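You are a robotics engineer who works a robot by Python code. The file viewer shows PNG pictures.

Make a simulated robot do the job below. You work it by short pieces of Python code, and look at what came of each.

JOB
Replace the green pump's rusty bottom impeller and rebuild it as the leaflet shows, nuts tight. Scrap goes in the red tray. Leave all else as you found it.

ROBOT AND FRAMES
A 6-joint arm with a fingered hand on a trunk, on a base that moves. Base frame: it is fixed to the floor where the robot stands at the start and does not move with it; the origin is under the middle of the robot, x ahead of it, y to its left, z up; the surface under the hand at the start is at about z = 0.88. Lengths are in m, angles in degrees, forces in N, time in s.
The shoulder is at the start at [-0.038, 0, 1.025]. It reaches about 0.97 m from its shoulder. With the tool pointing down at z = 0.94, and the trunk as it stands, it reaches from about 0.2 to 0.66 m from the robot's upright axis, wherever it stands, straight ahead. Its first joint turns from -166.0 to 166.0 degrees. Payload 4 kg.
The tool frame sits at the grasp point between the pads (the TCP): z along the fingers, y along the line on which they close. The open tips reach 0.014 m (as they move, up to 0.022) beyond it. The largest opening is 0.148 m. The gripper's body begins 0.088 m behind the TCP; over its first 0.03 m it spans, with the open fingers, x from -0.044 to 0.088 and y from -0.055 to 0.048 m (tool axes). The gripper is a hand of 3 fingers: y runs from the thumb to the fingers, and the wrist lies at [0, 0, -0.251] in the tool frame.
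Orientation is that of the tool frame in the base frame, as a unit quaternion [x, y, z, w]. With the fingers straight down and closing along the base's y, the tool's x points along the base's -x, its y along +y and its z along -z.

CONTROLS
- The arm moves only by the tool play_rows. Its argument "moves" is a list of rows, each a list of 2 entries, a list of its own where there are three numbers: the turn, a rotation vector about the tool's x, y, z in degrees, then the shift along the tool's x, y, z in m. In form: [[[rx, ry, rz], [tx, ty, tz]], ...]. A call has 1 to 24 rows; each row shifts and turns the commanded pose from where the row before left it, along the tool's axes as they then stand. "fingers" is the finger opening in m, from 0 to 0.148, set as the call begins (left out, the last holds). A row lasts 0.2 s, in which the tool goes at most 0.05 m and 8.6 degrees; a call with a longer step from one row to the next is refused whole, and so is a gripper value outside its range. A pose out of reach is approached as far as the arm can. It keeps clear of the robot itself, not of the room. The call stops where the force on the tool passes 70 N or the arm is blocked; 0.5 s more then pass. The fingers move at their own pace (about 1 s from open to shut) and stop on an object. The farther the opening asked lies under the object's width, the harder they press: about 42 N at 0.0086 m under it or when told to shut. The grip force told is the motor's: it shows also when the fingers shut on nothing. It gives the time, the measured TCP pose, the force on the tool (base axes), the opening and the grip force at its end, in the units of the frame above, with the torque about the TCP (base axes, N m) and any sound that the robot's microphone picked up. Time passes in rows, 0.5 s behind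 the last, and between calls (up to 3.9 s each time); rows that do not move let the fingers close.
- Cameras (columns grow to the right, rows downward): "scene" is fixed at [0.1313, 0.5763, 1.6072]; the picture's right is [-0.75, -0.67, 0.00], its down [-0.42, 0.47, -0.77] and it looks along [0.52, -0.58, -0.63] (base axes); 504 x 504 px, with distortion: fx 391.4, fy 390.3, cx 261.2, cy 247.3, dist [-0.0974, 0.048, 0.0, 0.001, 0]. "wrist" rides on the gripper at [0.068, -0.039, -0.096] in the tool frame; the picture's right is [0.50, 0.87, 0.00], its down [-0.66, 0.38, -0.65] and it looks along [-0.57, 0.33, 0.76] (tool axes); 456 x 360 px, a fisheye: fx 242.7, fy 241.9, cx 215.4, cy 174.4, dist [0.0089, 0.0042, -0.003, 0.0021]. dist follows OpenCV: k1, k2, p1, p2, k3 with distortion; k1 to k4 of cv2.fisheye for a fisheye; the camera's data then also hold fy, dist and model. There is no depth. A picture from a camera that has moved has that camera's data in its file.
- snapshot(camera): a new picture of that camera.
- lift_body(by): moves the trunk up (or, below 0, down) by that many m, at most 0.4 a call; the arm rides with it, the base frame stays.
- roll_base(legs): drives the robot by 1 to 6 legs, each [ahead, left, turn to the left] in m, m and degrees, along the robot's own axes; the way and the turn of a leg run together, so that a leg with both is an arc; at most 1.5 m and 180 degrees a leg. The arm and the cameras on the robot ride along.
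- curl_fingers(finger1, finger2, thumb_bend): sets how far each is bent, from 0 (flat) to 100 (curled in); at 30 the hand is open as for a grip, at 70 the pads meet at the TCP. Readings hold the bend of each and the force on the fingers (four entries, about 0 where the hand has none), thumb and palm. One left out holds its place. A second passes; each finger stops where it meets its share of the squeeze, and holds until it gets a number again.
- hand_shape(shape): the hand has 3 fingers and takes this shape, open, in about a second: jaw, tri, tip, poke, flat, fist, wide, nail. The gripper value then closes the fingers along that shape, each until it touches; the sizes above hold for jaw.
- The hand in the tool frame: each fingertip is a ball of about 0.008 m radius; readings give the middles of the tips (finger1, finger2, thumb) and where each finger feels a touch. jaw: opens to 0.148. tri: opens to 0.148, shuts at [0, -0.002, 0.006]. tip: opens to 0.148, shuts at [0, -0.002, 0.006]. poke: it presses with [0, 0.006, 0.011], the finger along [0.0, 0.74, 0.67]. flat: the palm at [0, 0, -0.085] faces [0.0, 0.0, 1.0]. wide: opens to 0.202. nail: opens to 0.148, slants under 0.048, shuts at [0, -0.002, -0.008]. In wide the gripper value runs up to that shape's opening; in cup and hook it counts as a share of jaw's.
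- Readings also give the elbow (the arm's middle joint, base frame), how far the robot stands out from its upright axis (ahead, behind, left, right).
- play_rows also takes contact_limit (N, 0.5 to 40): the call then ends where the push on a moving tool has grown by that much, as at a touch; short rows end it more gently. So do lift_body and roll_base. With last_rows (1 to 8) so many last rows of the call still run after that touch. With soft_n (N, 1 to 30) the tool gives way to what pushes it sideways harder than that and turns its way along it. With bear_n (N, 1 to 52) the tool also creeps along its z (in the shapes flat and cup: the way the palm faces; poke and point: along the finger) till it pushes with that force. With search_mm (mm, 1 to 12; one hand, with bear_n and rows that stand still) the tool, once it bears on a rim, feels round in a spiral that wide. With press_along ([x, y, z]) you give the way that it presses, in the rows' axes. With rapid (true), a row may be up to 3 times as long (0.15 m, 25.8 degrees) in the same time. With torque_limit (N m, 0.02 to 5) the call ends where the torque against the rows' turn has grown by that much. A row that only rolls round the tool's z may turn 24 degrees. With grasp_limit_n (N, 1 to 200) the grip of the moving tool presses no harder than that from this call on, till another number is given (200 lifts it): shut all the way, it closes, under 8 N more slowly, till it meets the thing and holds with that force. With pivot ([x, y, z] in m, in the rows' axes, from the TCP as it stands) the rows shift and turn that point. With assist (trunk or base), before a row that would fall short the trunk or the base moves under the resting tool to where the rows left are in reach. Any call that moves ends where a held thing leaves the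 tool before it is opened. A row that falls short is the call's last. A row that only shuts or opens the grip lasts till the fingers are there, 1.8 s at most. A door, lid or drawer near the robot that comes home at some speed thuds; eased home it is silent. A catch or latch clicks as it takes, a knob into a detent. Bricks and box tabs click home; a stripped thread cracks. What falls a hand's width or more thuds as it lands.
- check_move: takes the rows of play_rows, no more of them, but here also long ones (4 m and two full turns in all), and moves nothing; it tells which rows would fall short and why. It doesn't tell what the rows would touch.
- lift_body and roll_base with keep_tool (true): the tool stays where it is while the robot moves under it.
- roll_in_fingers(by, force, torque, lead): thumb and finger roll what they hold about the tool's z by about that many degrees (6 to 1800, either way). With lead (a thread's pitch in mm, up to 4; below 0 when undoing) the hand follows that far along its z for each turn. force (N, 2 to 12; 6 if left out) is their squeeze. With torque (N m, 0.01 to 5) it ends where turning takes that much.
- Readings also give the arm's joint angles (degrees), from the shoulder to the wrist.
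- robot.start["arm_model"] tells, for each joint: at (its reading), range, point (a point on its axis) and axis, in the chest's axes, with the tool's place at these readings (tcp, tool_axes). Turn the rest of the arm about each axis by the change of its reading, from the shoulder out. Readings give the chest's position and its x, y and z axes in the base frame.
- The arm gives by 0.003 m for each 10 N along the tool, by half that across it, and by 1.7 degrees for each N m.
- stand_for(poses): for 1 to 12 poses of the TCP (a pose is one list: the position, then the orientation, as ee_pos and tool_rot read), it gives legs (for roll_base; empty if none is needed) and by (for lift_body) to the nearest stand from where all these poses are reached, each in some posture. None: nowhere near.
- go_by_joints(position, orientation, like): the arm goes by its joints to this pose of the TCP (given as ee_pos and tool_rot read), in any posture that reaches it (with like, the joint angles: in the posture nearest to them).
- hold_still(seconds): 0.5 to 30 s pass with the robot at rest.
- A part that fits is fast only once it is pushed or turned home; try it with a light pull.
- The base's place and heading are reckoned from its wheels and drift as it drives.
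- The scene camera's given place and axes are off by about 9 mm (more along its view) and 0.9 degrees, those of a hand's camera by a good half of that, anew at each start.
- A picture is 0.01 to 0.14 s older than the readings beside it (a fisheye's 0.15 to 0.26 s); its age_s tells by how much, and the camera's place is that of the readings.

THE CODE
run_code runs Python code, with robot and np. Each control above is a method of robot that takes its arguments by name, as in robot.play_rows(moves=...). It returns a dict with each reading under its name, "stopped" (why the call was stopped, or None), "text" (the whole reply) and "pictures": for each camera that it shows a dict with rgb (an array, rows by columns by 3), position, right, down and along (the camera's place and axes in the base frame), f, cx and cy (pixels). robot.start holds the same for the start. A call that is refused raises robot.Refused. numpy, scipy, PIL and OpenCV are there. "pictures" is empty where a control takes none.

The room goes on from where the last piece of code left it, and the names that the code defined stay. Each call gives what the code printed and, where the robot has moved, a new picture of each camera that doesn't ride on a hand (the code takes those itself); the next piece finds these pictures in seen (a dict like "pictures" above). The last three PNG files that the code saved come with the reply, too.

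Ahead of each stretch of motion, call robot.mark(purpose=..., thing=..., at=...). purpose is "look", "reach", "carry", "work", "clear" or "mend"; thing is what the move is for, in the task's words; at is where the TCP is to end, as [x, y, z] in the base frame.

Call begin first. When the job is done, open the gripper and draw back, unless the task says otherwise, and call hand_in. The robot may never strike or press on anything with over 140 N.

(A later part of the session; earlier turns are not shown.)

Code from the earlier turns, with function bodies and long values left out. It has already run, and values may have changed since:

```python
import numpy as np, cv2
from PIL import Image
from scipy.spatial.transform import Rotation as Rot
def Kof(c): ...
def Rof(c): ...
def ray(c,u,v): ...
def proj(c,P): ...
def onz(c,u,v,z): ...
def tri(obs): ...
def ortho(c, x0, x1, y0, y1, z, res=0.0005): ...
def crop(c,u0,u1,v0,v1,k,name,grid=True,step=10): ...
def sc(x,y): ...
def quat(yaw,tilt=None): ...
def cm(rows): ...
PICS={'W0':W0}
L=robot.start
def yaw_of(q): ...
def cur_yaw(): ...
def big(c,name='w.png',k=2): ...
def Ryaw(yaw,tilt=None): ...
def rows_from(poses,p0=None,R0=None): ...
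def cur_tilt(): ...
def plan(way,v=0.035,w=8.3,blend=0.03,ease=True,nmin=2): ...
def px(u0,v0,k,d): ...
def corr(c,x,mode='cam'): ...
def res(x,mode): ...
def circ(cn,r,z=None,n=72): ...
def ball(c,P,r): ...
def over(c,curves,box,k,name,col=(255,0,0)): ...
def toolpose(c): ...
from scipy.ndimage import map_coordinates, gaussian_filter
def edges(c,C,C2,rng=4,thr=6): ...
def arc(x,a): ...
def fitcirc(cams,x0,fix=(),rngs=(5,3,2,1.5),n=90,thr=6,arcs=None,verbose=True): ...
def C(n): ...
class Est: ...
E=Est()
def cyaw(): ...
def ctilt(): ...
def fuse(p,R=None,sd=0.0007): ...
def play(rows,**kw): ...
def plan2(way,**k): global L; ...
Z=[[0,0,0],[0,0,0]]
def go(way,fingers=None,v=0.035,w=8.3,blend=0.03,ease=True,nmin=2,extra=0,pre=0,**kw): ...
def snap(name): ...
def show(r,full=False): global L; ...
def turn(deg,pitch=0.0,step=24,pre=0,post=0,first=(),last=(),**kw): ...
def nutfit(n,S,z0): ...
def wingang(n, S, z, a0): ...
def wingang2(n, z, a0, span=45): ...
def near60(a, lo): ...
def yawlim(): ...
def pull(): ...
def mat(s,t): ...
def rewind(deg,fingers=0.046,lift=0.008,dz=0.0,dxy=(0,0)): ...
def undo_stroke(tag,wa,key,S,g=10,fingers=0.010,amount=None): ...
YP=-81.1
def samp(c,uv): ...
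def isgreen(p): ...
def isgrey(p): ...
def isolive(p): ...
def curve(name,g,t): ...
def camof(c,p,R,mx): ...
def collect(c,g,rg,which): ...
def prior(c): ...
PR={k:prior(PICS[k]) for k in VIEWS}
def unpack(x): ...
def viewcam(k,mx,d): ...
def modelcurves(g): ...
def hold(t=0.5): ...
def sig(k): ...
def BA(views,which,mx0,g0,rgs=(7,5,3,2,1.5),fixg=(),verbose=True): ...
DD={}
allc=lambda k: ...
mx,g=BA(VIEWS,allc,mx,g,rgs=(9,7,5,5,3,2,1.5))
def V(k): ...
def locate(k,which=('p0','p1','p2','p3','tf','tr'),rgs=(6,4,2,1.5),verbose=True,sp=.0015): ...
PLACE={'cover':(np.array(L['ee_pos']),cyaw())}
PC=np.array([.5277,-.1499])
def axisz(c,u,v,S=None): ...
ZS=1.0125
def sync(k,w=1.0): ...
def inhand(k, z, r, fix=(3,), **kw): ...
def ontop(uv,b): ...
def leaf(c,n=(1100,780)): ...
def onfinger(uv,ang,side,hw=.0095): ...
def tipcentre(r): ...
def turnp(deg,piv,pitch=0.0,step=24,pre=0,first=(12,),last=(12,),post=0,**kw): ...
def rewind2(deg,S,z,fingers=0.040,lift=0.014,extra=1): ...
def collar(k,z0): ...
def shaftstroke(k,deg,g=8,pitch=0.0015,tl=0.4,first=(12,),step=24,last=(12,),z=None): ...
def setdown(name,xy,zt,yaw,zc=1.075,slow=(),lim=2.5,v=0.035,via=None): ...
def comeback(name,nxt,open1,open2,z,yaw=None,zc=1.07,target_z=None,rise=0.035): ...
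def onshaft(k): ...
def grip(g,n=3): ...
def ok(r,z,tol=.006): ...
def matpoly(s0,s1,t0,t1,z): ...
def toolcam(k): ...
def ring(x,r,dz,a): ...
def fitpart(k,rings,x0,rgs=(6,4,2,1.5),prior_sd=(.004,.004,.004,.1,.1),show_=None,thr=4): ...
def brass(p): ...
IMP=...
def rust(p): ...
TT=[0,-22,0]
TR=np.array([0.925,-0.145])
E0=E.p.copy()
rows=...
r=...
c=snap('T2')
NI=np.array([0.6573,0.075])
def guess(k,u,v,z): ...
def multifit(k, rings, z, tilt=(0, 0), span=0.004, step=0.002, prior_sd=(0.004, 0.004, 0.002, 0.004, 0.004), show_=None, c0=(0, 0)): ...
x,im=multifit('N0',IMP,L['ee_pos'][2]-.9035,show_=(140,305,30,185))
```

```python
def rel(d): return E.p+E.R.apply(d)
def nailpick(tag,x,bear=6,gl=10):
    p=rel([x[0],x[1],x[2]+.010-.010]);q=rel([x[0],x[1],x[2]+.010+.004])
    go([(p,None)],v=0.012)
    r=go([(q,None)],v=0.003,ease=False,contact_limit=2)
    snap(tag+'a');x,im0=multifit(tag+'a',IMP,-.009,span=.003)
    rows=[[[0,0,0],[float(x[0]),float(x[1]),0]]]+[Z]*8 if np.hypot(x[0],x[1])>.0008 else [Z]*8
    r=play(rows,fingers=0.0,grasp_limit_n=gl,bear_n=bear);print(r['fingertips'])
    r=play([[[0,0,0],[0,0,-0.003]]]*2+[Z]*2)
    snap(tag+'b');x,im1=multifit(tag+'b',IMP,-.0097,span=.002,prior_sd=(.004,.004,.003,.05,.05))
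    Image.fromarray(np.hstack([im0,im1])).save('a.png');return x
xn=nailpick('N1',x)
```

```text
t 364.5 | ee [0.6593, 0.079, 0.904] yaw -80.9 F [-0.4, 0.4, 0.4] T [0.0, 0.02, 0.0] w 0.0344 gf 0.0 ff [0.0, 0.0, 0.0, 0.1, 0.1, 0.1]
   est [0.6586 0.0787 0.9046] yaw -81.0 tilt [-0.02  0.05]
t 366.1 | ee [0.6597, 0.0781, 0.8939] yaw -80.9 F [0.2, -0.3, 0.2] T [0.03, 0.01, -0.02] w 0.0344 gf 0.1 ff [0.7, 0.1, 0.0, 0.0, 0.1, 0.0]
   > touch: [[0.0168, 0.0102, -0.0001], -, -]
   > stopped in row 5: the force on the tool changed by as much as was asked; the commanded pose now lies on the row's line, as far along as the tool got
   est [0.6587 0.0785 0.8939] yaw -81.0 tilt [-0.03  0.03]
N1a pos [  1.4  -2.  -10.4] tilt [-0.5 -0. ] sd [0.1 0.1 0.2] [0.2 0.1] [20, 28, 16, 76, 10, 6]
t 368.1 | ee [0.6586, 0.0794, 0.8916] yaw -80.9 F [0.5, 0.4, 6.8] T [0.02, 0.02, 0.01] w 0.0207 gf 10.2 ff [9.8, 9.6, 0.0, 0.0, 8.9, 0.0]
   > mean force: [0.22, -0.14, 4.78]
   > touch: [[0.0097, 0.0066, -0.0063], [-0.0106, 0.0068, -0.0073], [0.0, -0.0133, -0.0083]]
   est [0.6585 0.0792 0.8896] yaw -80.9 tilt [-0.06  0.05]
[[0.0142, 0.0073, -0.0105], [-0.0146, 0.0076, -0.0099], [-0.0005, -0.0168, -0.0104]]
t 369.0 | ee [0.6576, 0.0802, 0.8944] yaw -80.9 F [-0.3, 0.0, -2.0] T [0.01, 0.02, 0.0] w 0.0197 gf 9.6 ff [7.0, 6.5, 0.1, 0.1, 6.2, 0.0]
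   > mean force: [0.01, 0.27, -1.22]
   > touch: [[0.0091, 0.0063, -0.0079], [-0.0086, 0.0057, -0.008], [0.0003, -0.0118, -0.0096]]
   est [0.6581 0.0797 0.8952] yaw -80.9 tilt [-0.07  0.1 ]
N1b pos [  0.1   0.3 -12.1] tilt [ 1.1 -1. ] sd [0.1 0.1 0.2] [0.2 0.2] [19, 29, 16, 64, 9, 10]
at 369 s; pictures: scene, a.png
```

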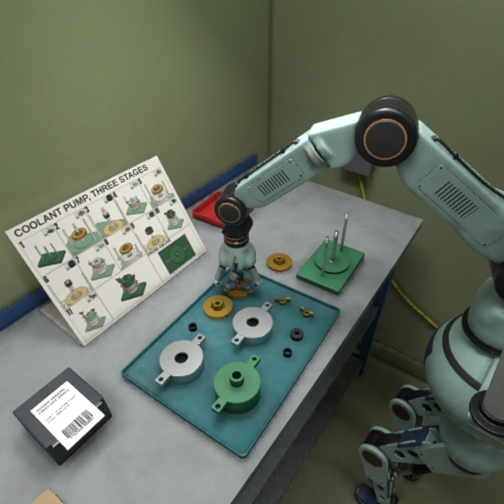

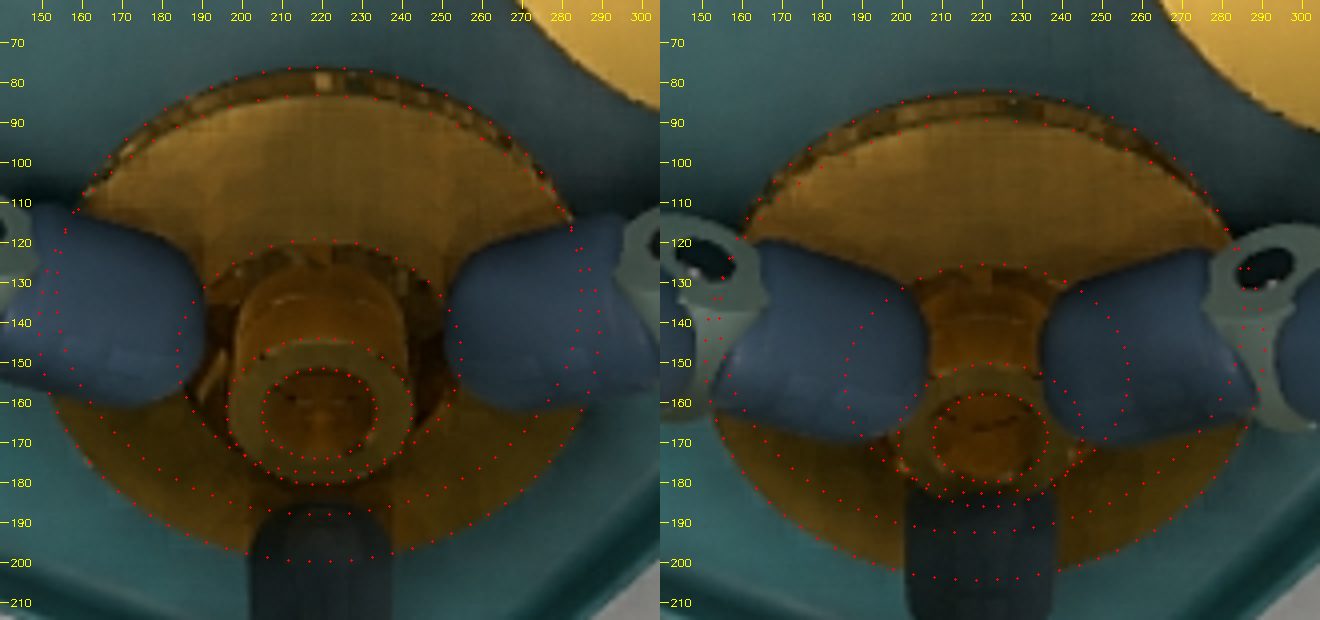

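```python
def bring(name,z,zend,zc=1.07,v=0.03,off=(0,0),yaw=None,S=None):
    S=PC if S is None else S;yaw=YP if yaw is None else yaw;y=cyaw()
    robot.mark(purpose='carry',thing=name,at=[*S,zend])
    p=E.p.copy();T=S-np.array(off);u=p[:2]-T;D=np.linalg.norm(u);u/=D;f=min(.16,.8*D)
    way=[([*p[:2],zc-min(.06,(D-f)*.35)],y+(yaw-y)*.25),([*(T+u*f),zc],y+(yaw-y)*.6),([*T,zc],yaw),([*T,z],yaw)]
    return go(way,v=v,blend=[.04,.04,.02],extra=2)
def align(k,x,depth,S=None):
    """shift (base xy) that puts the part's axis, at depth below its top, over the post"""
    S=PC if S is None else S;t=PR[k][0]+DD[k][:3];R=Rot.from_rotvec(DD[k][3:])*PR[k][1]
    b=t+R.apply(x[:3]+Rot.from_rotvec([x[3],x[4],0]).apply([0,0,depth]));d=S-b[:2]
    print('   bore at',b,'shift mm',(d*1000).round(1));return d,b
PL=('p0','p1','p2','p3','tf','tr')
r=bring('new impeller',1.026,0.924)
snap('N2');locate('N2',sp=.0008);x,im=multifit('N2',IMP,xn[2],c0=xn[:2],tilt=xn[3:],span=.0015,prior_sd=(.004,.004,.003,.05,.05));d,b=align('N2',x,.02)
Image.fromarray(im).save('a.png');over(V('N2'),modelcurves(g)[2:],(0,456,0,360),3,'b.png');
```

```text
t 372.7 | ee [0.5253, -0.1501, 1.0248] yaw -81.4 F [-0.5, -0.3, -2.6] T [-0.03, -0.03, -0.01] w 0.0192 gf 9.6 ff [6.9, 6.8, 0.1, 0.0, 5.2, 0.0]
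   > mean force: [0.03, -0.09, -1.74]
   > touch: [[0.0082, 0.0053, -0.0092], [-0.0089, 0.0063, -0.0081], [-0.0012, -0.0113, -0.0099]]
   est [ 0.5266 -0.15    1.0258] yaw -81.2 tilt [ 0.02 -0.06]
N2 TCP by picture [ 0.5259 -0.1514  1.0252] sd [0.0002 0.0002 0.0003] d [-0.  -0.4  0.5] [-0.04  0.05  0.  ] p0:12 p1:12 p2:21 tf:7 tr:19
N2 pos [ -0.5   0.8 -11. ] tilt [ 1.8 -1. ] sd [0.1 0.1 0.2] [0.2 0.2] [17, 29, 17, 62, 10, 11]
   bore at [ 0.5262 -0.1522  1.0161] shift mm [1.5 2.3]
at 373 s; pictures: scene, a.png, b.png
```

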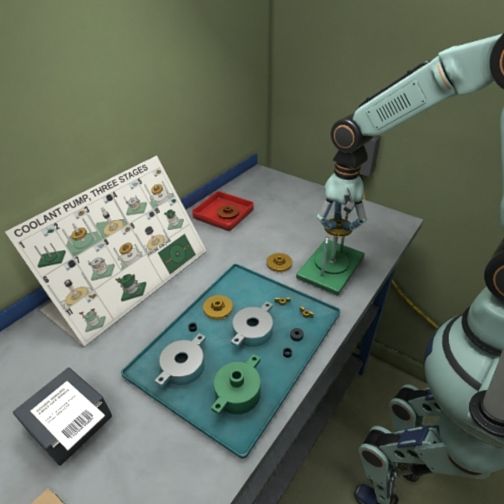

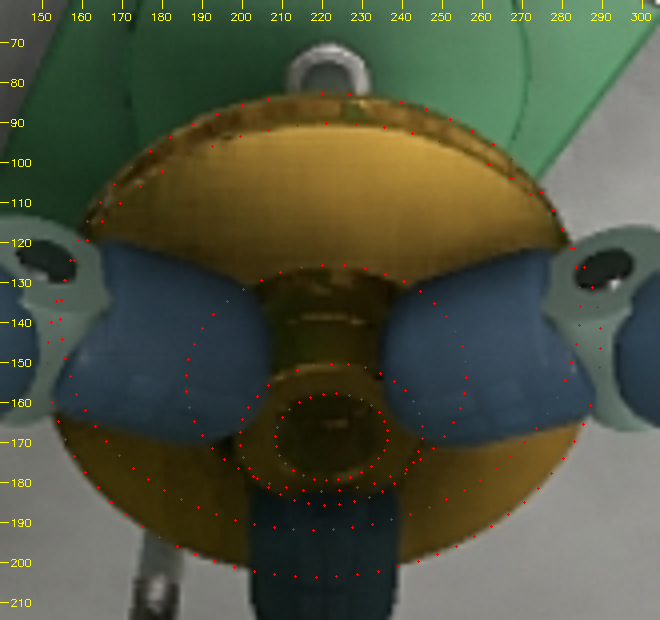

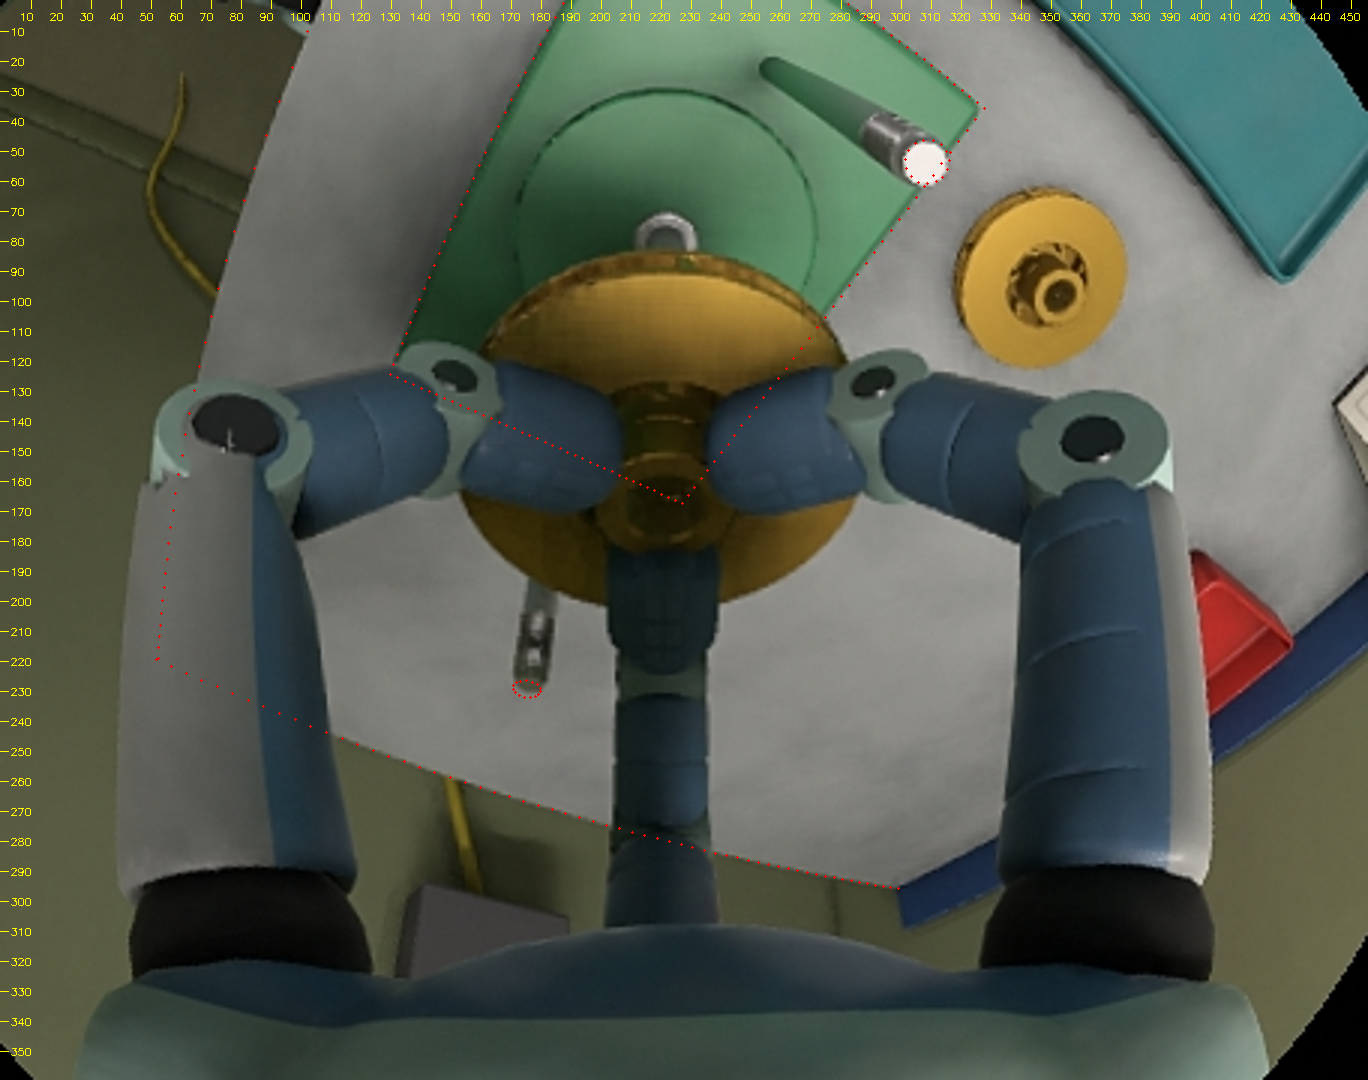

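```python
def lower(d,dz,step=.003,lim=4,first=.001,extra=0,**kw):
    n=int(np.ceil((dz-first)/step));rows=[[[0,0,0],E.R.inv().apply([d[0],d[1],-first]).tolist()]]+[[[0,0,0],E.R.inv().apply([0,0,-(dz-first)/n]).tolist()]]*n+[Z]*extra
    return play(rows,contact_limit=lim,**kw)
sync('N2')
r=lower(d,0.034,step=.004)
snap('N3');locate('N3',sp=.0008);x,im=multifit('N3',IMP,x[2],c0=x[:2],tilt=x[3:],span=.0015,prior_sd=(.004,.004,.003,.05,.05));d,b=align('N3',x,.02)
Image.fromarray(im).save('a.png')
```

```text
t 375.0 | ee [0.5273, -0.1471, 1.0025] yaw -81.4 F [-1.0, -0.8, -2.0] T [0.02, 0.02, -0.01] w 0.018 gf 10.3 ff [7.2, 7.3, 0.0, 0.0, 5.7, 0.1]
   > touch: [[0.0078, 0.0062, -0.0082], [-0.009, 0.0059, -0.0067], [-0.0008, -0.0104, -0.0088]]
   > stopped in row 9: the force on the tool changed by as much as was asked; the commanded pose now lies on the row's line, as far along as the tool got
   est [ 0.5274 -0.1484  1.0031] yaw -81.2 tilt [ 0.07 -0.13]
N3 TCP by picture [ 0.527  -0.1475  1.0031] sd [0.0002 0.0002 0.0003] d [-0.3  0.3  0.4] [-0.1   0.03 -0.01] p0:10 p1:14 p2:19 tf:6 tr:18
N3 pos [-1.5  0.4 -9. ] tilt [ 2.  -1.4] sd [0.1 0.1 0.2] [0.4 0.3] [16, 15, 19, 88, 8, 12]
   bore at [ 0.527  -0.1495  0.9922] shift mm [ 0.7 -0.4]
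at 375 s; pictures: scene, a.png
```

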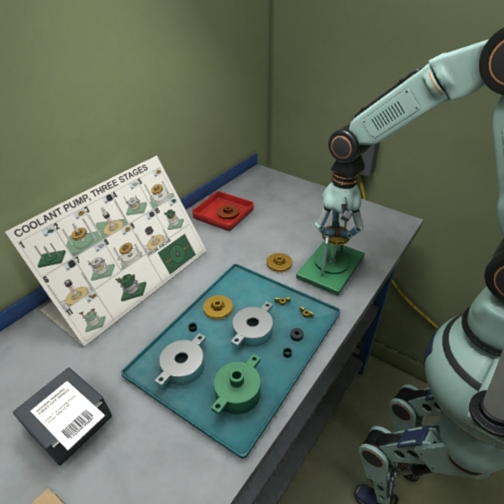

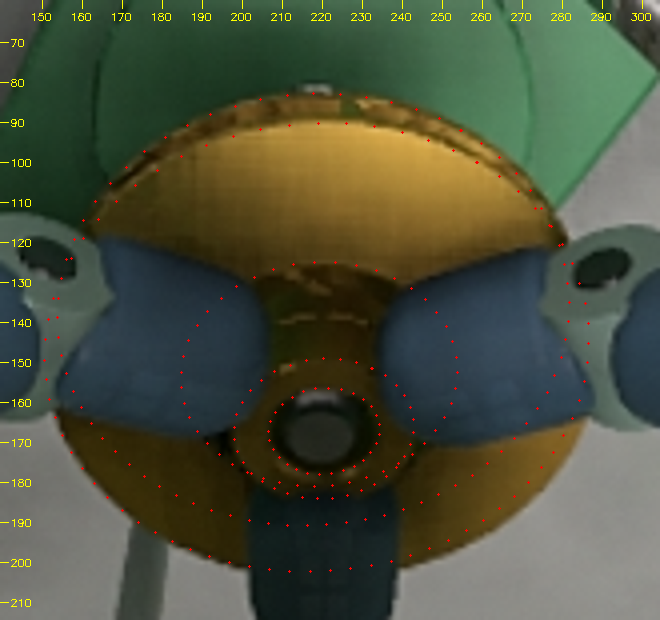

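```python
sync('N3')
r=lower([0.0003,-0.0013],0.012,step=.002,first=0.0,lim=4)
if not r['stopped']:
    r=lower([0,0],E.p[2]-0.919,step=.005,first=.003,lim=5)
snap('N4');locate('N4',sp=.0008);x,im=multifit('N4',IMP,-.011,c0=(0,0),tilt=(0,0),span=.003,prior_sd=(.004,.004,.003,.05,.05));d,b=align('N4',x,.02)
Image.fromarray(im).save('a.png')
```

```text
t 376.7 | ee [0.528, -0.1501, 0.9907] yaw -81.4 F [0.2, -0.2, -2.2] T [-0.05, -0.03, 0.0] w 0.018 gf 10.5 ff [7.3, 7.3, 0.0, 0.0, 5.6, 0.0]
   > touch: [[0.007, 0.0066, -0.0075], [-0.0096, 0.0061, -0.0069], [-0.0008, -0.0106, -0.0089]]
   est [ 0.5276 -0.149   0.9916] yaw -81.3 tilt [ 0.09 -0.17]
t 380.4 | ee [0.5279, -0.149, 0.9233] yaw -81.4 F [0.3, 0.1, 0.6] T [0.02, -0.01, 0.0] w 0.018 gf 9.8 ff [7.3, 8.0, 0.1, 0.0, 6.1, 1.7]
   > touch: [[0.0075, 0.0057, -0.008], [-0.0093, 0.0068, -0.0071], [-0.0008, -0.0114, -0.0087]]
   > stopped in row 15: the force on the tool changed by as much as was asked; the commanded pose now lies on the row's line, as far along as the tool got
   est [ 0.5277 -0.149   0.9233] yaw -81.3 tilt [ 0.09 -0.19]
N4 TCP by picture [ 0.5274 -0.1482  0.924 ] sd [0.0001 0.0001 0.0001] d [-0.4  0.7  1.1] [-0.13  0.04  0.01] p0:19 p1:14 p2:10 p3:20 tf:14
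N4 pos [ -1.2   0.4 -10.3] tilt [-0.1 -1. ] sd [0.1 0.1 0.2] [0.2 0.2] [20, 28, 17, 45, 10, 12]
   bore at [ 0.528  -0.1497  0.9144] shift mm [-0.3 -0.2]
at 380 s; pictures: scene, a.png
```

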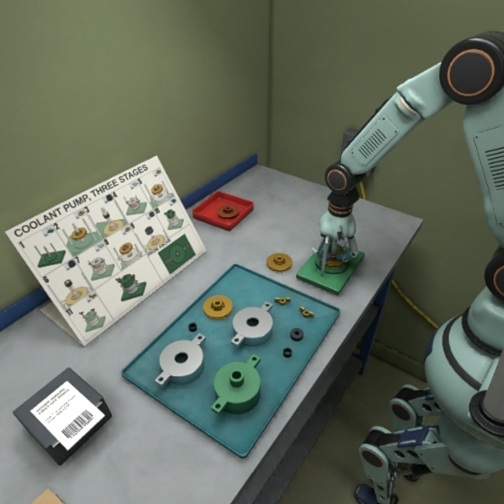

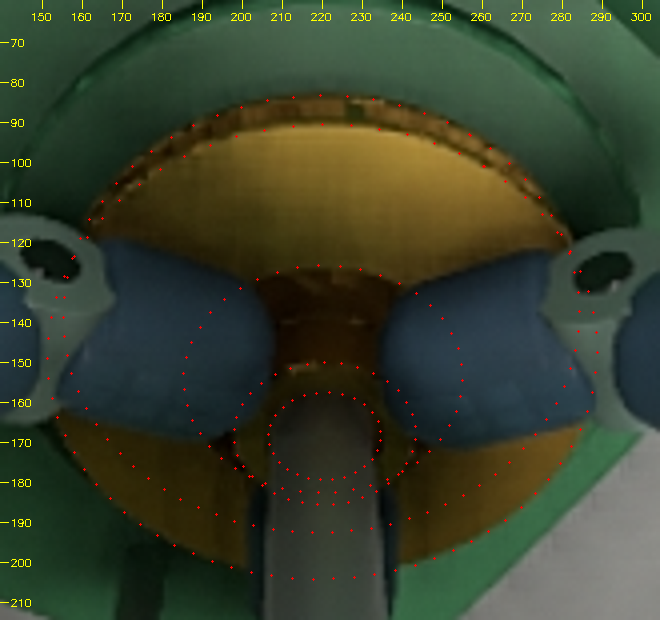

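```python
def leave(name,nxt,xy,z,open1,open2,zend,yaw=None,zc=1.065,up=0.03,via_z=None,check=None):
    yaw=YP if yaw is None else yaw;p=E.p.copy();y=cyaw()
    robot.mark(purpose='clear',thing=name,at=[*p[:2],zc])
    go([([*PC,max(p[2]+up,1.02)],None)],fingers=open1,pre=2,v=0.025,extra=1);snap(name+'_in')
    robot.mark(purpose='reach',thing=nxt,at=[*xy,zend])
    u=xy-PC;D=np.linalg.norm(u);u=u/D;f=min(.15,.8*D)
    return go([([*PC,zc],y),([*(PC+u*f),zc],y+(yaw-y)*.5),([*xy,max(z+.03,zc-.4*(D-f))],yaw),([*xy,z],yaw)],fingers=open2,v=.04,blend=[.015,.04,.04],extra=2)
V1p=PLACE['lower sleeve'][0][:2]
leave('new impeller','lower sleeve',V1p,0.912,0.036,0.034,0.884)
k='new impeller_in';locate(k,sp=.0008);onshaft0=fitcirc([V(k)],[*PC,.9235,.035],fix=(0,1,3),rngs=(3,2,1.5),arcs=[[(200,290),(-30,60)]])
snap('S0')
def dark(p): return p.max(1)<45
SLV=[(.0095,0,[(70,230)],lambda i,o:dark(i)&(o.sum(1)>i.sum(1)+25)),(.0095,.012,[(-100,40)],lambda i,o:dark(i)&(o.sum(1)>i.sum(1)+25)),(.0066,0,[(-75,15)],None),(.0066,.012,[(105,195)],None)]
x,im=multifit('S0',SLV,L['ee_pos'][2]-.8955,show_=(170,275,85,185))
x2,im2=multifit('K3',SLV,.003,span=.002,show_=(170,275,85,185),prior_sd=(.004,.004,.003,.05,.05))
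Image.fromarray(np.hstack([im,im2])).resize((1680,800),Image.BICUBIC).save('a.png');big(PICS['S0'],'b.png',2);crop(PICS[k],150,300,20,170,5,'c.png');
```

```text
t 383.2 | ee [0.527, -0.1506, 1.02] yaw -81.4 F [-0.3, -0.1, -0.9] T [-0.02, -0.01, 0.01] w 0.0359 gf 0.1 ff [0.1, 0.0, 0.0, 0.0, 0.0, 0.1]
   est [ 0.5274 -0.1502  1.02  ] yaw -81.3 tilt [ 0.04 -0.07]
t 386.7 | ee [0.6462, 0.2457, 0.9092] yaw -81.4 F [-0.3, -0.2, 0.3] T [0.01, 0.03, 0.03] w 0.0357 gf 0.1 ff [0.0, 0.0, 0.1, 0.0, 0.0, 0.0]
   > mean force: [0.3, 0.05, -0.29]
   est [0.6465 0.2448 0.9107] yaw -81.2 tilt [-0.04  0.03]
new impeller_in TCP by picture [ 0.5271 -0.1503  1.02  ] sd [0.0002 0.0002 0.0002] d [-0.4 -0.2 -0.1] [-0.06  0.04 -0.  ] p0:23 p1:12 p2:15 p3:11 tf:6 tr:19
circle [ 0.5277 -0.1499  0.9239  0.035 ] n 44 med res 0.25
S0 pos [ 2.4 -1.3 12.1] tilt [-0.1 -0.1] sd [0.2 0.1 0.5] [0.2 0.2] [24, 35, 18, 22]
K3 pos [2.1 0.5 1. ] tilt [-1.7 -2.5] sd [0.2 0.2 0.4] [0.6 0.5] [40, 23, 22, 22]
at 387 s; pictures: scene, a.png, b.png, c.png
```

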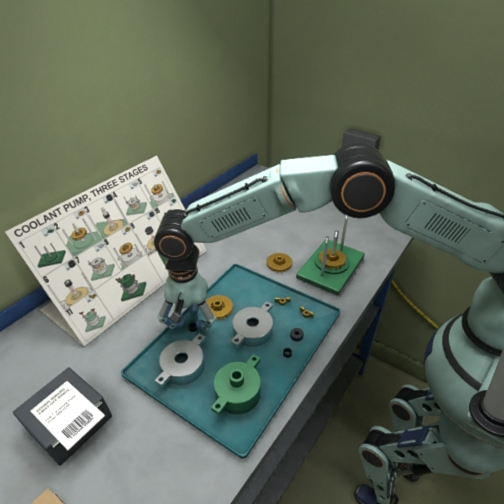

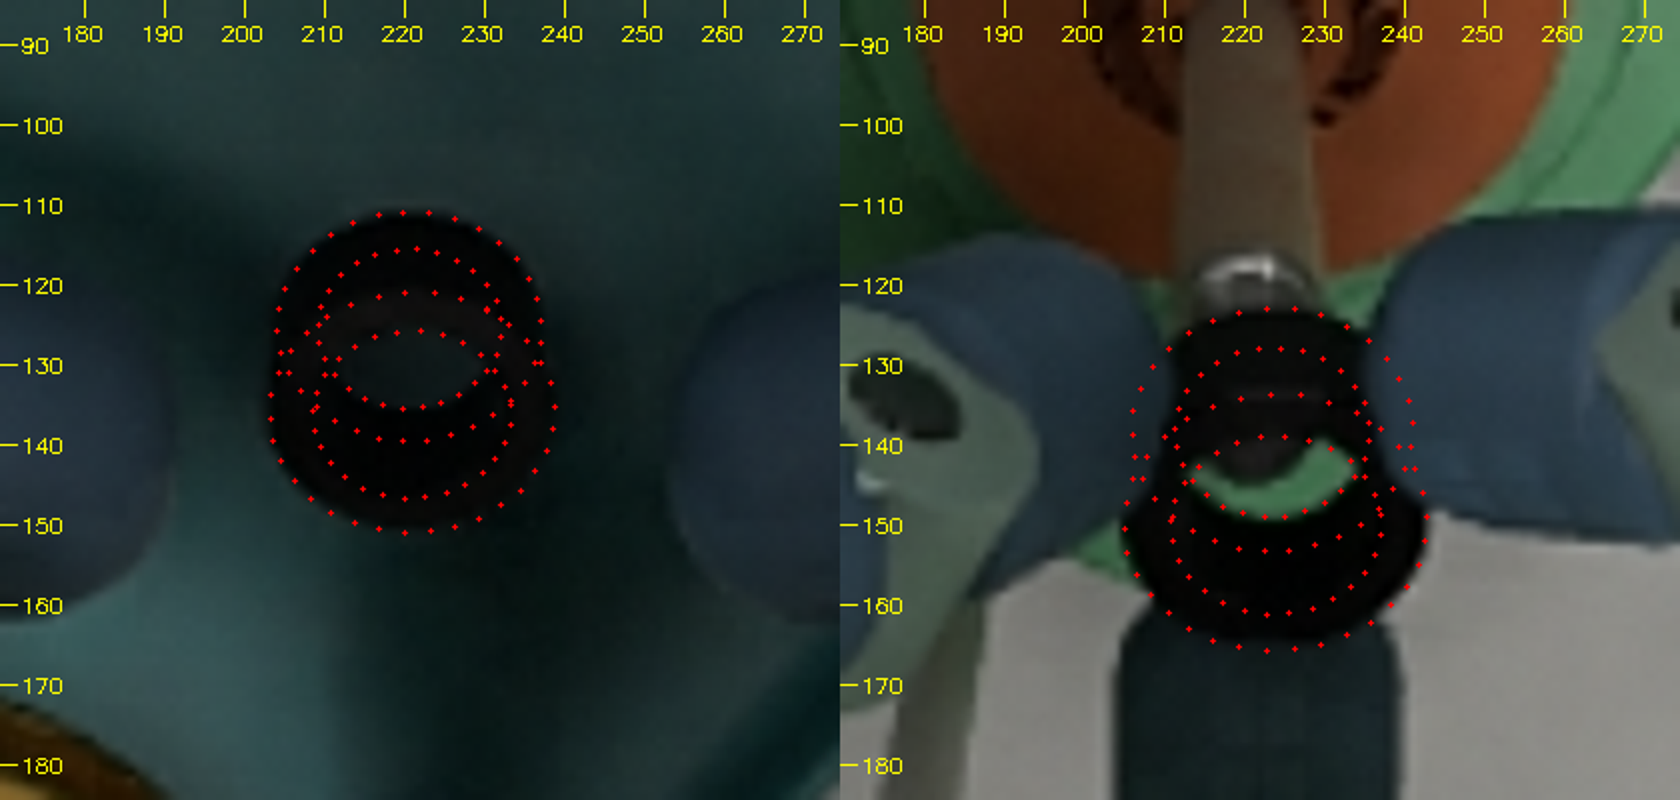

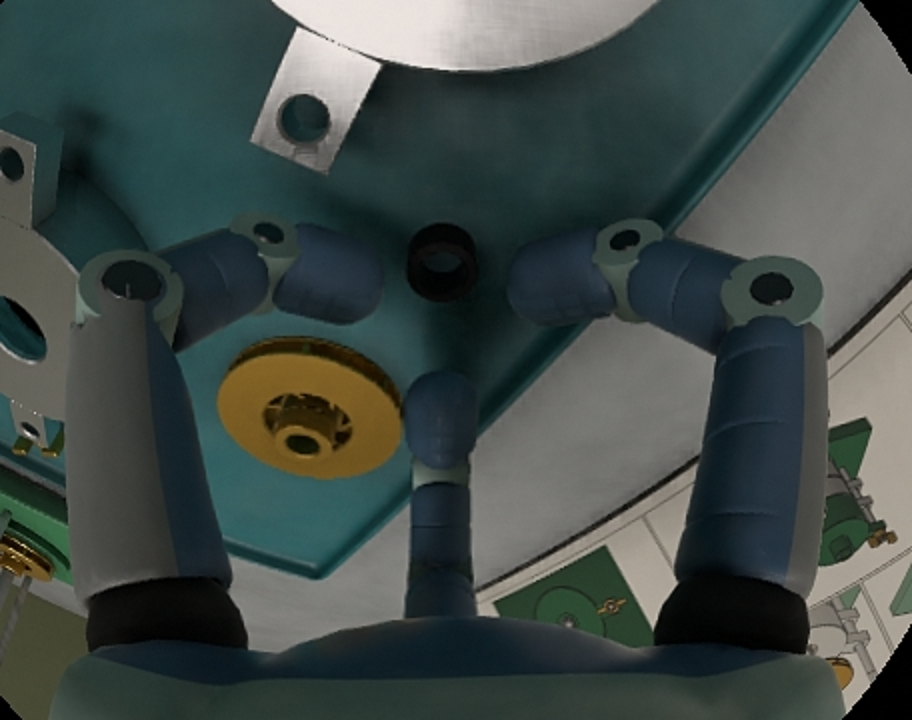

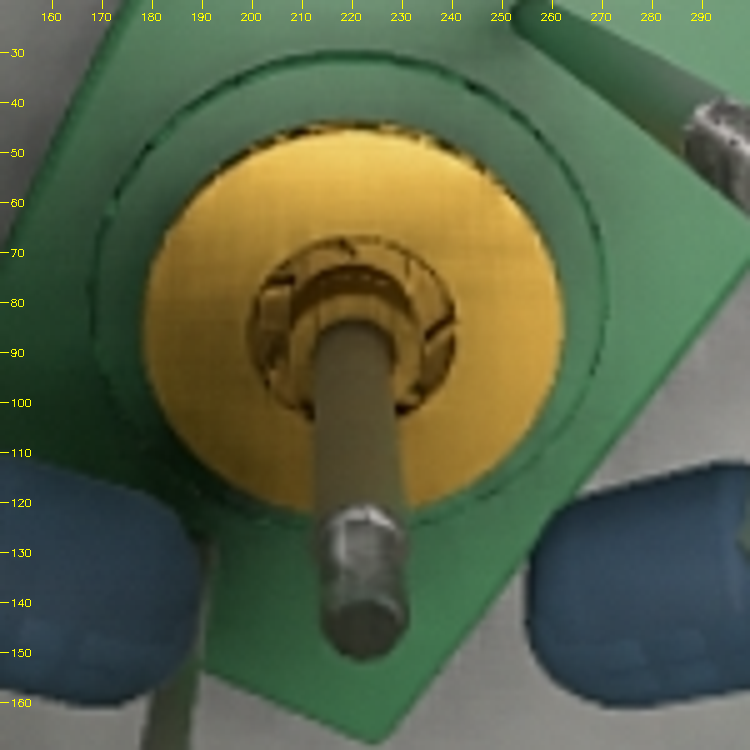

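```python
x,im0=multifit('S0',SLV,.012,span=.004,c0=(.002,-.001))
print(x)
ims=[cv2.resize(PICS[k]['rgb'],None,fx=1.5,fy=1.5,interpolation=cv2.INTER_CUBIC) for k in ['S0','K1','K2','lower sleeve_down']]
Image.fromarray(np.vstack([np.hstack(ims[:2]),np.hstack(ims[2:])])).save('a.png')
Image.fromarray(im0).save('b.png')
Image.fromarray(cv2.resize(seen['scene']['rgb'],None,fx=2,fy=2,interpolation=cv2.INTER_CUBIC)).save('c.png')
```

```text
S0 pos [ 2.4 -1.3 12.1] tilt [-0.1 -0.1] sd [0.2 0.1 0.5] [0.2 0.2] [24, 35, 18, 22]
[ 0.0024 -0.0013  0.0121 -0.0017 -0.0016]
at 387 s; pictures: a.png, b.png, c.png
```

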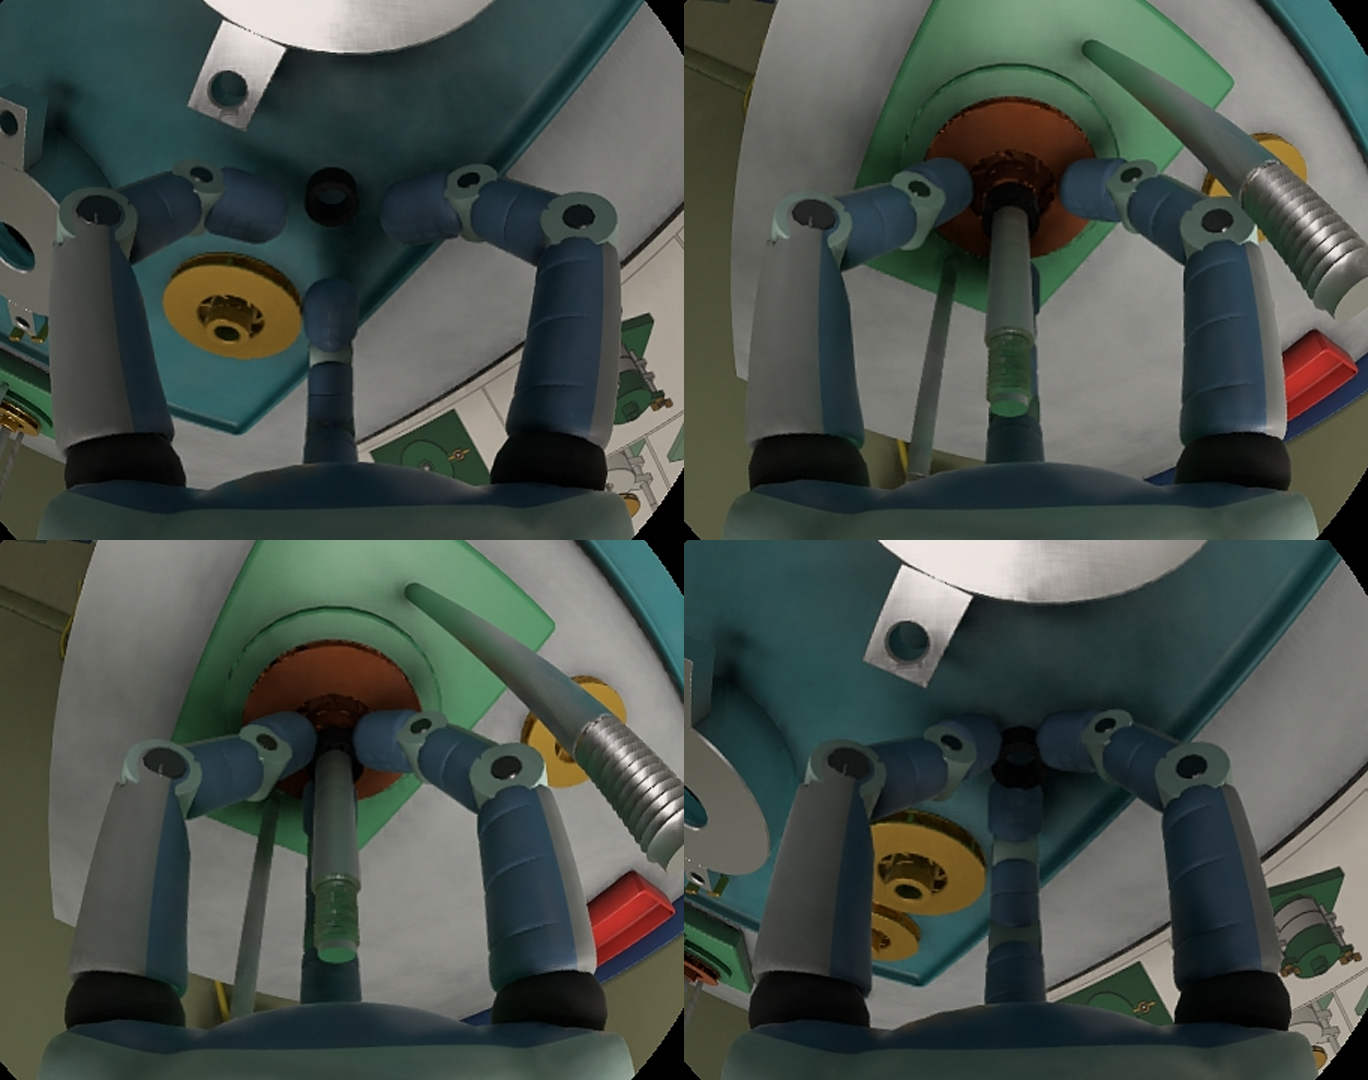

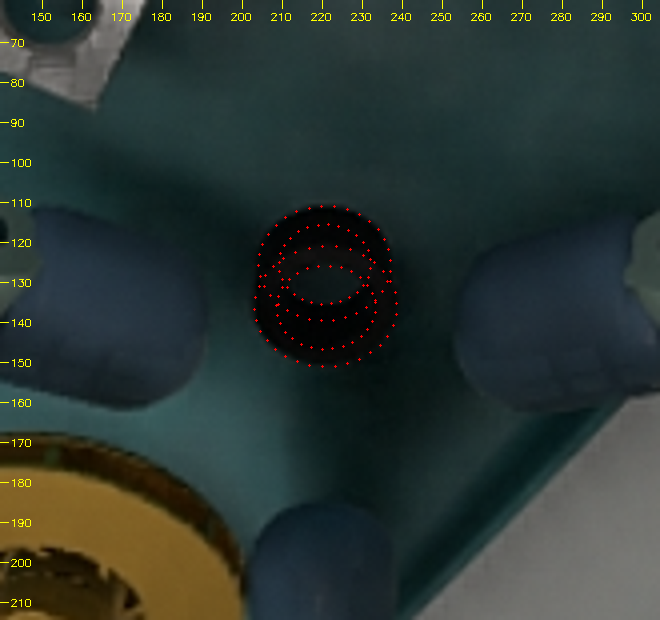

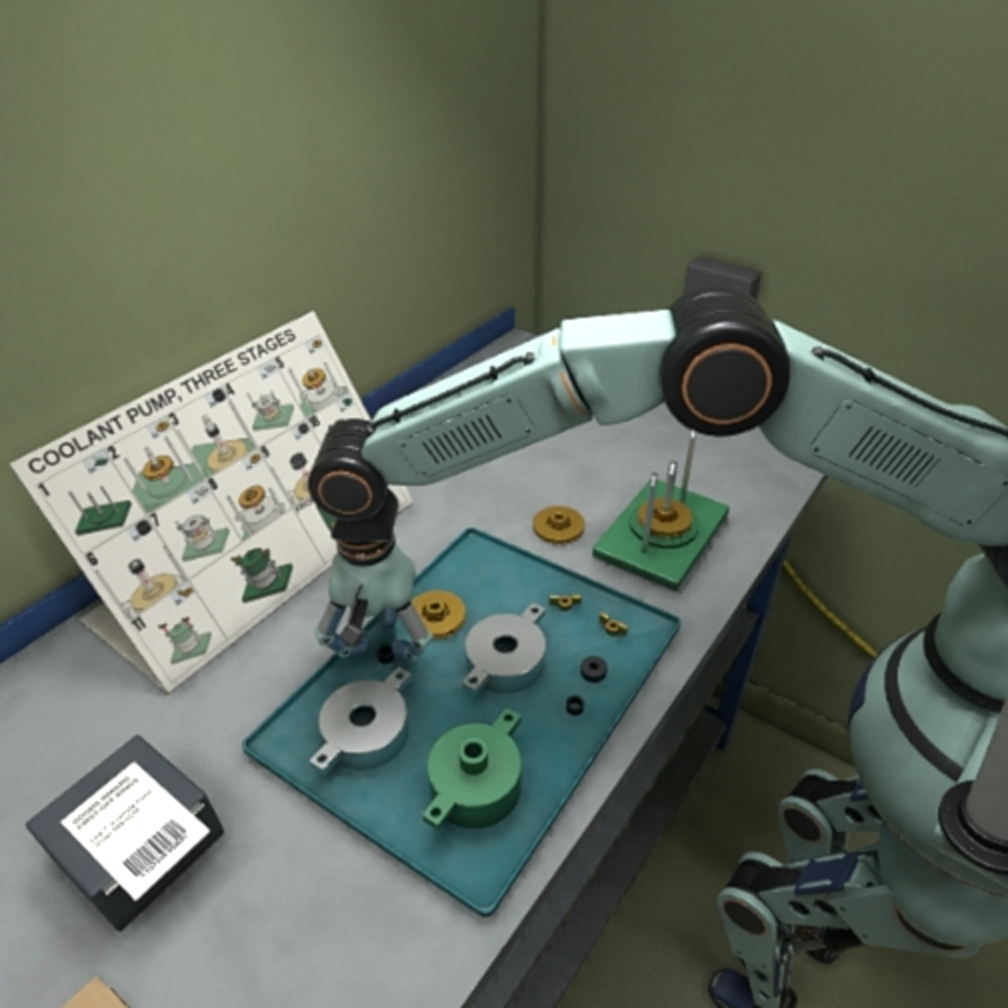

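```python
def sleevepick(tag,x,bear=3,gl=8):
    p=rel([x[0],x[1],x[2]+.012-.006]);q=rel([x[0],x[1],x[2]+.012+.005])
    go([(p,None)],v=0.012)
    r=go([(q,None)],v=0.003,ease=False,contact_limit=2)
    snap(tag+'a');x,im0=multifit(tag+'a',SLV,-.011,span=.003)
    rows=[[[0,0,0],[float(x[0]),float(x[1]),0]]]+[Z]*8 if np.hypot(x[0],x[1])>.0008 and np.hypot(x[0],x[1])<.004 else [Z]*8
    r=play(rows,fingers=0.0,grasp_limit_n=gl,bear_n=bear);print(r['fingertips'],tipcentre(r))
    r=play([[[0,0,0],[0,0,-0.003]]]*2+[Z]*2)
    snap(tag+'b');x,im1=multifit(tag+'b',SLV,-.011,span=.002,prior_sd=(.004,.004,.003,.05,.05))
    Image.fromarray(np.hstack([im0,im1])).save('a.png');return x
x=sleevepick('S1',x)
```

```text
t 387.6 | ee [0.6468, 0.2451, 0.8913] yaw -81.4 F [0.5, -0.1, -0.4] T [0.01, 0.0, -0.01] w 0.0357 gf 0.1 ff [0.0, 0.0, 0.1, 0.1, 0.1, 0.0]
   est [0.6458 0.2466 0.892 ] yaw -81.2 tilt [-0.04  0.03]
t 389.1 | ee [0.646, 0.2481, 0.8834] yaw -81.4 F [0.6, -0.4, 1.3] T [0.01, -0.02, -0.01] w 0.0345 gf 0.0 ff [0.9, 0.9, 0.0, 0.0, 0.0, 0.0]
   > touch: [[0.017, 0.0122, -0.0009], [-0.0158, 0.0133, -0.0001], -]
   > stopped in row 4: the force on the tool changed by as much as was asked; the commanded pose now lies on the row's line, as far along as the tool got
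   est [0.6456 0.2474 0.8834] yaw -81.3 tilt [-0.05  0.04]
S1a pos [ -0.1   0.5 -12.2] tilt [-0.1 -0.1] sd [0.2 0.1 0.4] [0.2 0.2] [25, 35, 4, 22]
t 392.3 | ee [0.6459, 0.2473, 0.8837] yaw -81.4 F [0.7, 0.9, 1.9] T [0.03, 0.01, -0.02] w 0.0173 gf 7.6 ff [8.7, 7.3, 0.0, 0.0, 5.9, 0.0]
   > mean force: [0.14, -0.17, 2.83]
   > touch: [[0.0088, 0.0052, -0.0074], [-0.0077, 0.0053, -0.0082], [0.0011, -0.0126, -0.0089]]
   est [0.6457 0.2472 0.8831] yaw -81.3 tilt [-0.11  0.08]
[[0.0131, 0.0069, -0.0085], [-0.0133, 0.0066, -0.0085], [0.0002, -0.0168, -0.0097]] (array([-0.    , -0.0013]), np.float64(0.015475499958571351))
t 393.2 | ee [0.6448, 0.2462, 0.8869] yaw -81.4 F [0.1, 0.5, -0.4] T [-0.02, 0.0, 0.0] w 0.0175 gf 7.4 ff [6.3, 6.2, 0.0, 0.0, 5.5, 0.0]
   > mean force: [-0.15, -0.12, 0.32]
   > touch: [[0.0083, 0.0035, -0.0098], [-0.0072, 0.0058, -0.0078], [0.0013, -0.011, -0.0095]]
   est [0.6455 0.247  0.8879] yaw -81.3 tilt [-0.13  0.1 ]
S1b pos [ -0.4  -1.1 -12.8] tilt [-1.  -2.5] sd [0.2 0.2 0.3] [0.6 0.4] [33, 20, 19, 22]
at 393 s; pictures: scene, a.png
```

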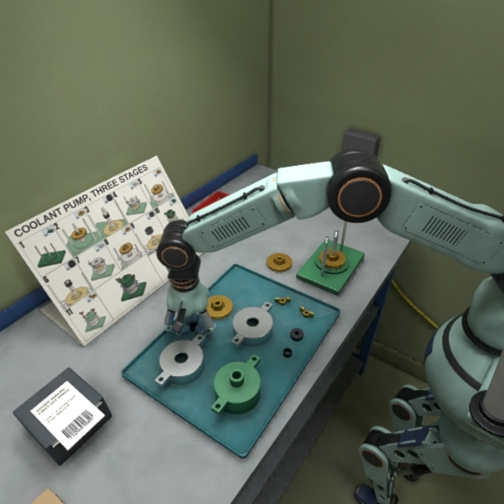

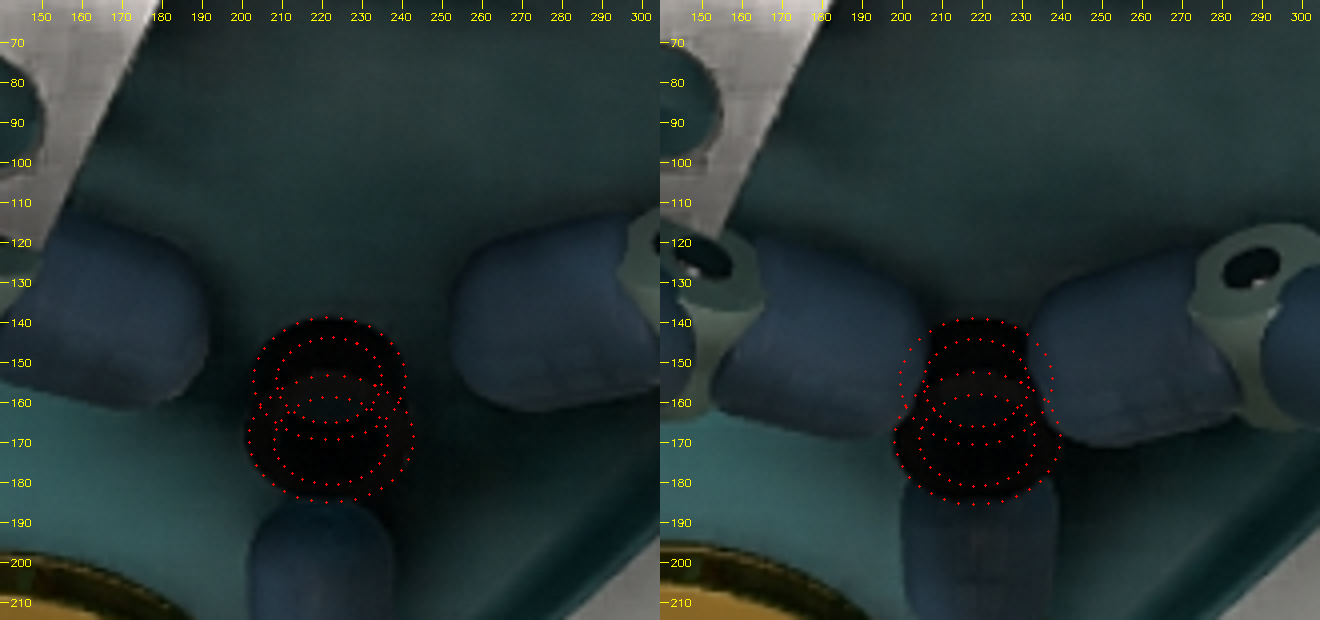

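```python
xs=x.copy()
off=E.R.apply([x[0],x[1],0])[:2]
r=bring('lower sleeve',1.021,0.933,zc=1.065,v=0.035,off=off)
snap('S2');locate('S2',sp=.0008)
x,im=multifit('S2',SLV,-.0128,span=.001,c0=xs[:2],prior_sd=(.004,.004,.003,.05,.05))
d,b=align('S2',x,.012)
im2=over(V('S2'),[circ([*PC,ZS],.0038,n=24),circ([*PC,.995],.006,n=24),circ(b,.0066,n=24)],(140,305,60,215),4,None)
Image.fromarray(np.hstack([im,im2])).save('a.png');big(PICS['S2'],'b.png')
```

```text
t 397.3 | ee [0.5316, -0.148, 1.0163] yaw -80.9 F [0.3, 0.4, -0.1] T [0.0, -0.02, 0.01] w 0.0171 gf 7.6 ff [6.4, 5.4, 0.1, 0.1, 4.6, 0.0]
   > mean force: [-0.08, -0.02, -0.03]
   > touch: [[0.0073, 0.0033, -0.0082], [-0.0063, 0.0055, -0.0095], [-0.0003, -0.0116, -0.009]]
   ! pose off [ 0.0028  0.0013 -0.0047]
   est [ 0.5315 -0.148   1.0164] yaw -80.9 tilt [ 0.25 -0.06]
S2 TCP by picture [ 0.5307 -0.1481  1.0177] sd [0.0002 0.0002 0.0003] d [-1.1  0.1  1.2] [-0.15 -0.03 -0.01] p0:15 p1:12 p2:19 tf:6 tr:17
S2 pos [ -0.3  -1.3 -13.1] tilt [-2.2 -2.1] sd [0.2 0.1 0.3] [0.5 0.4] [36, 20, 22, 22]
   bore at [ 0.53   -0.149   1.0188] shift mm [-2.3 -0.9]
at 397 s; pictures: scene, a.png, b.png
```

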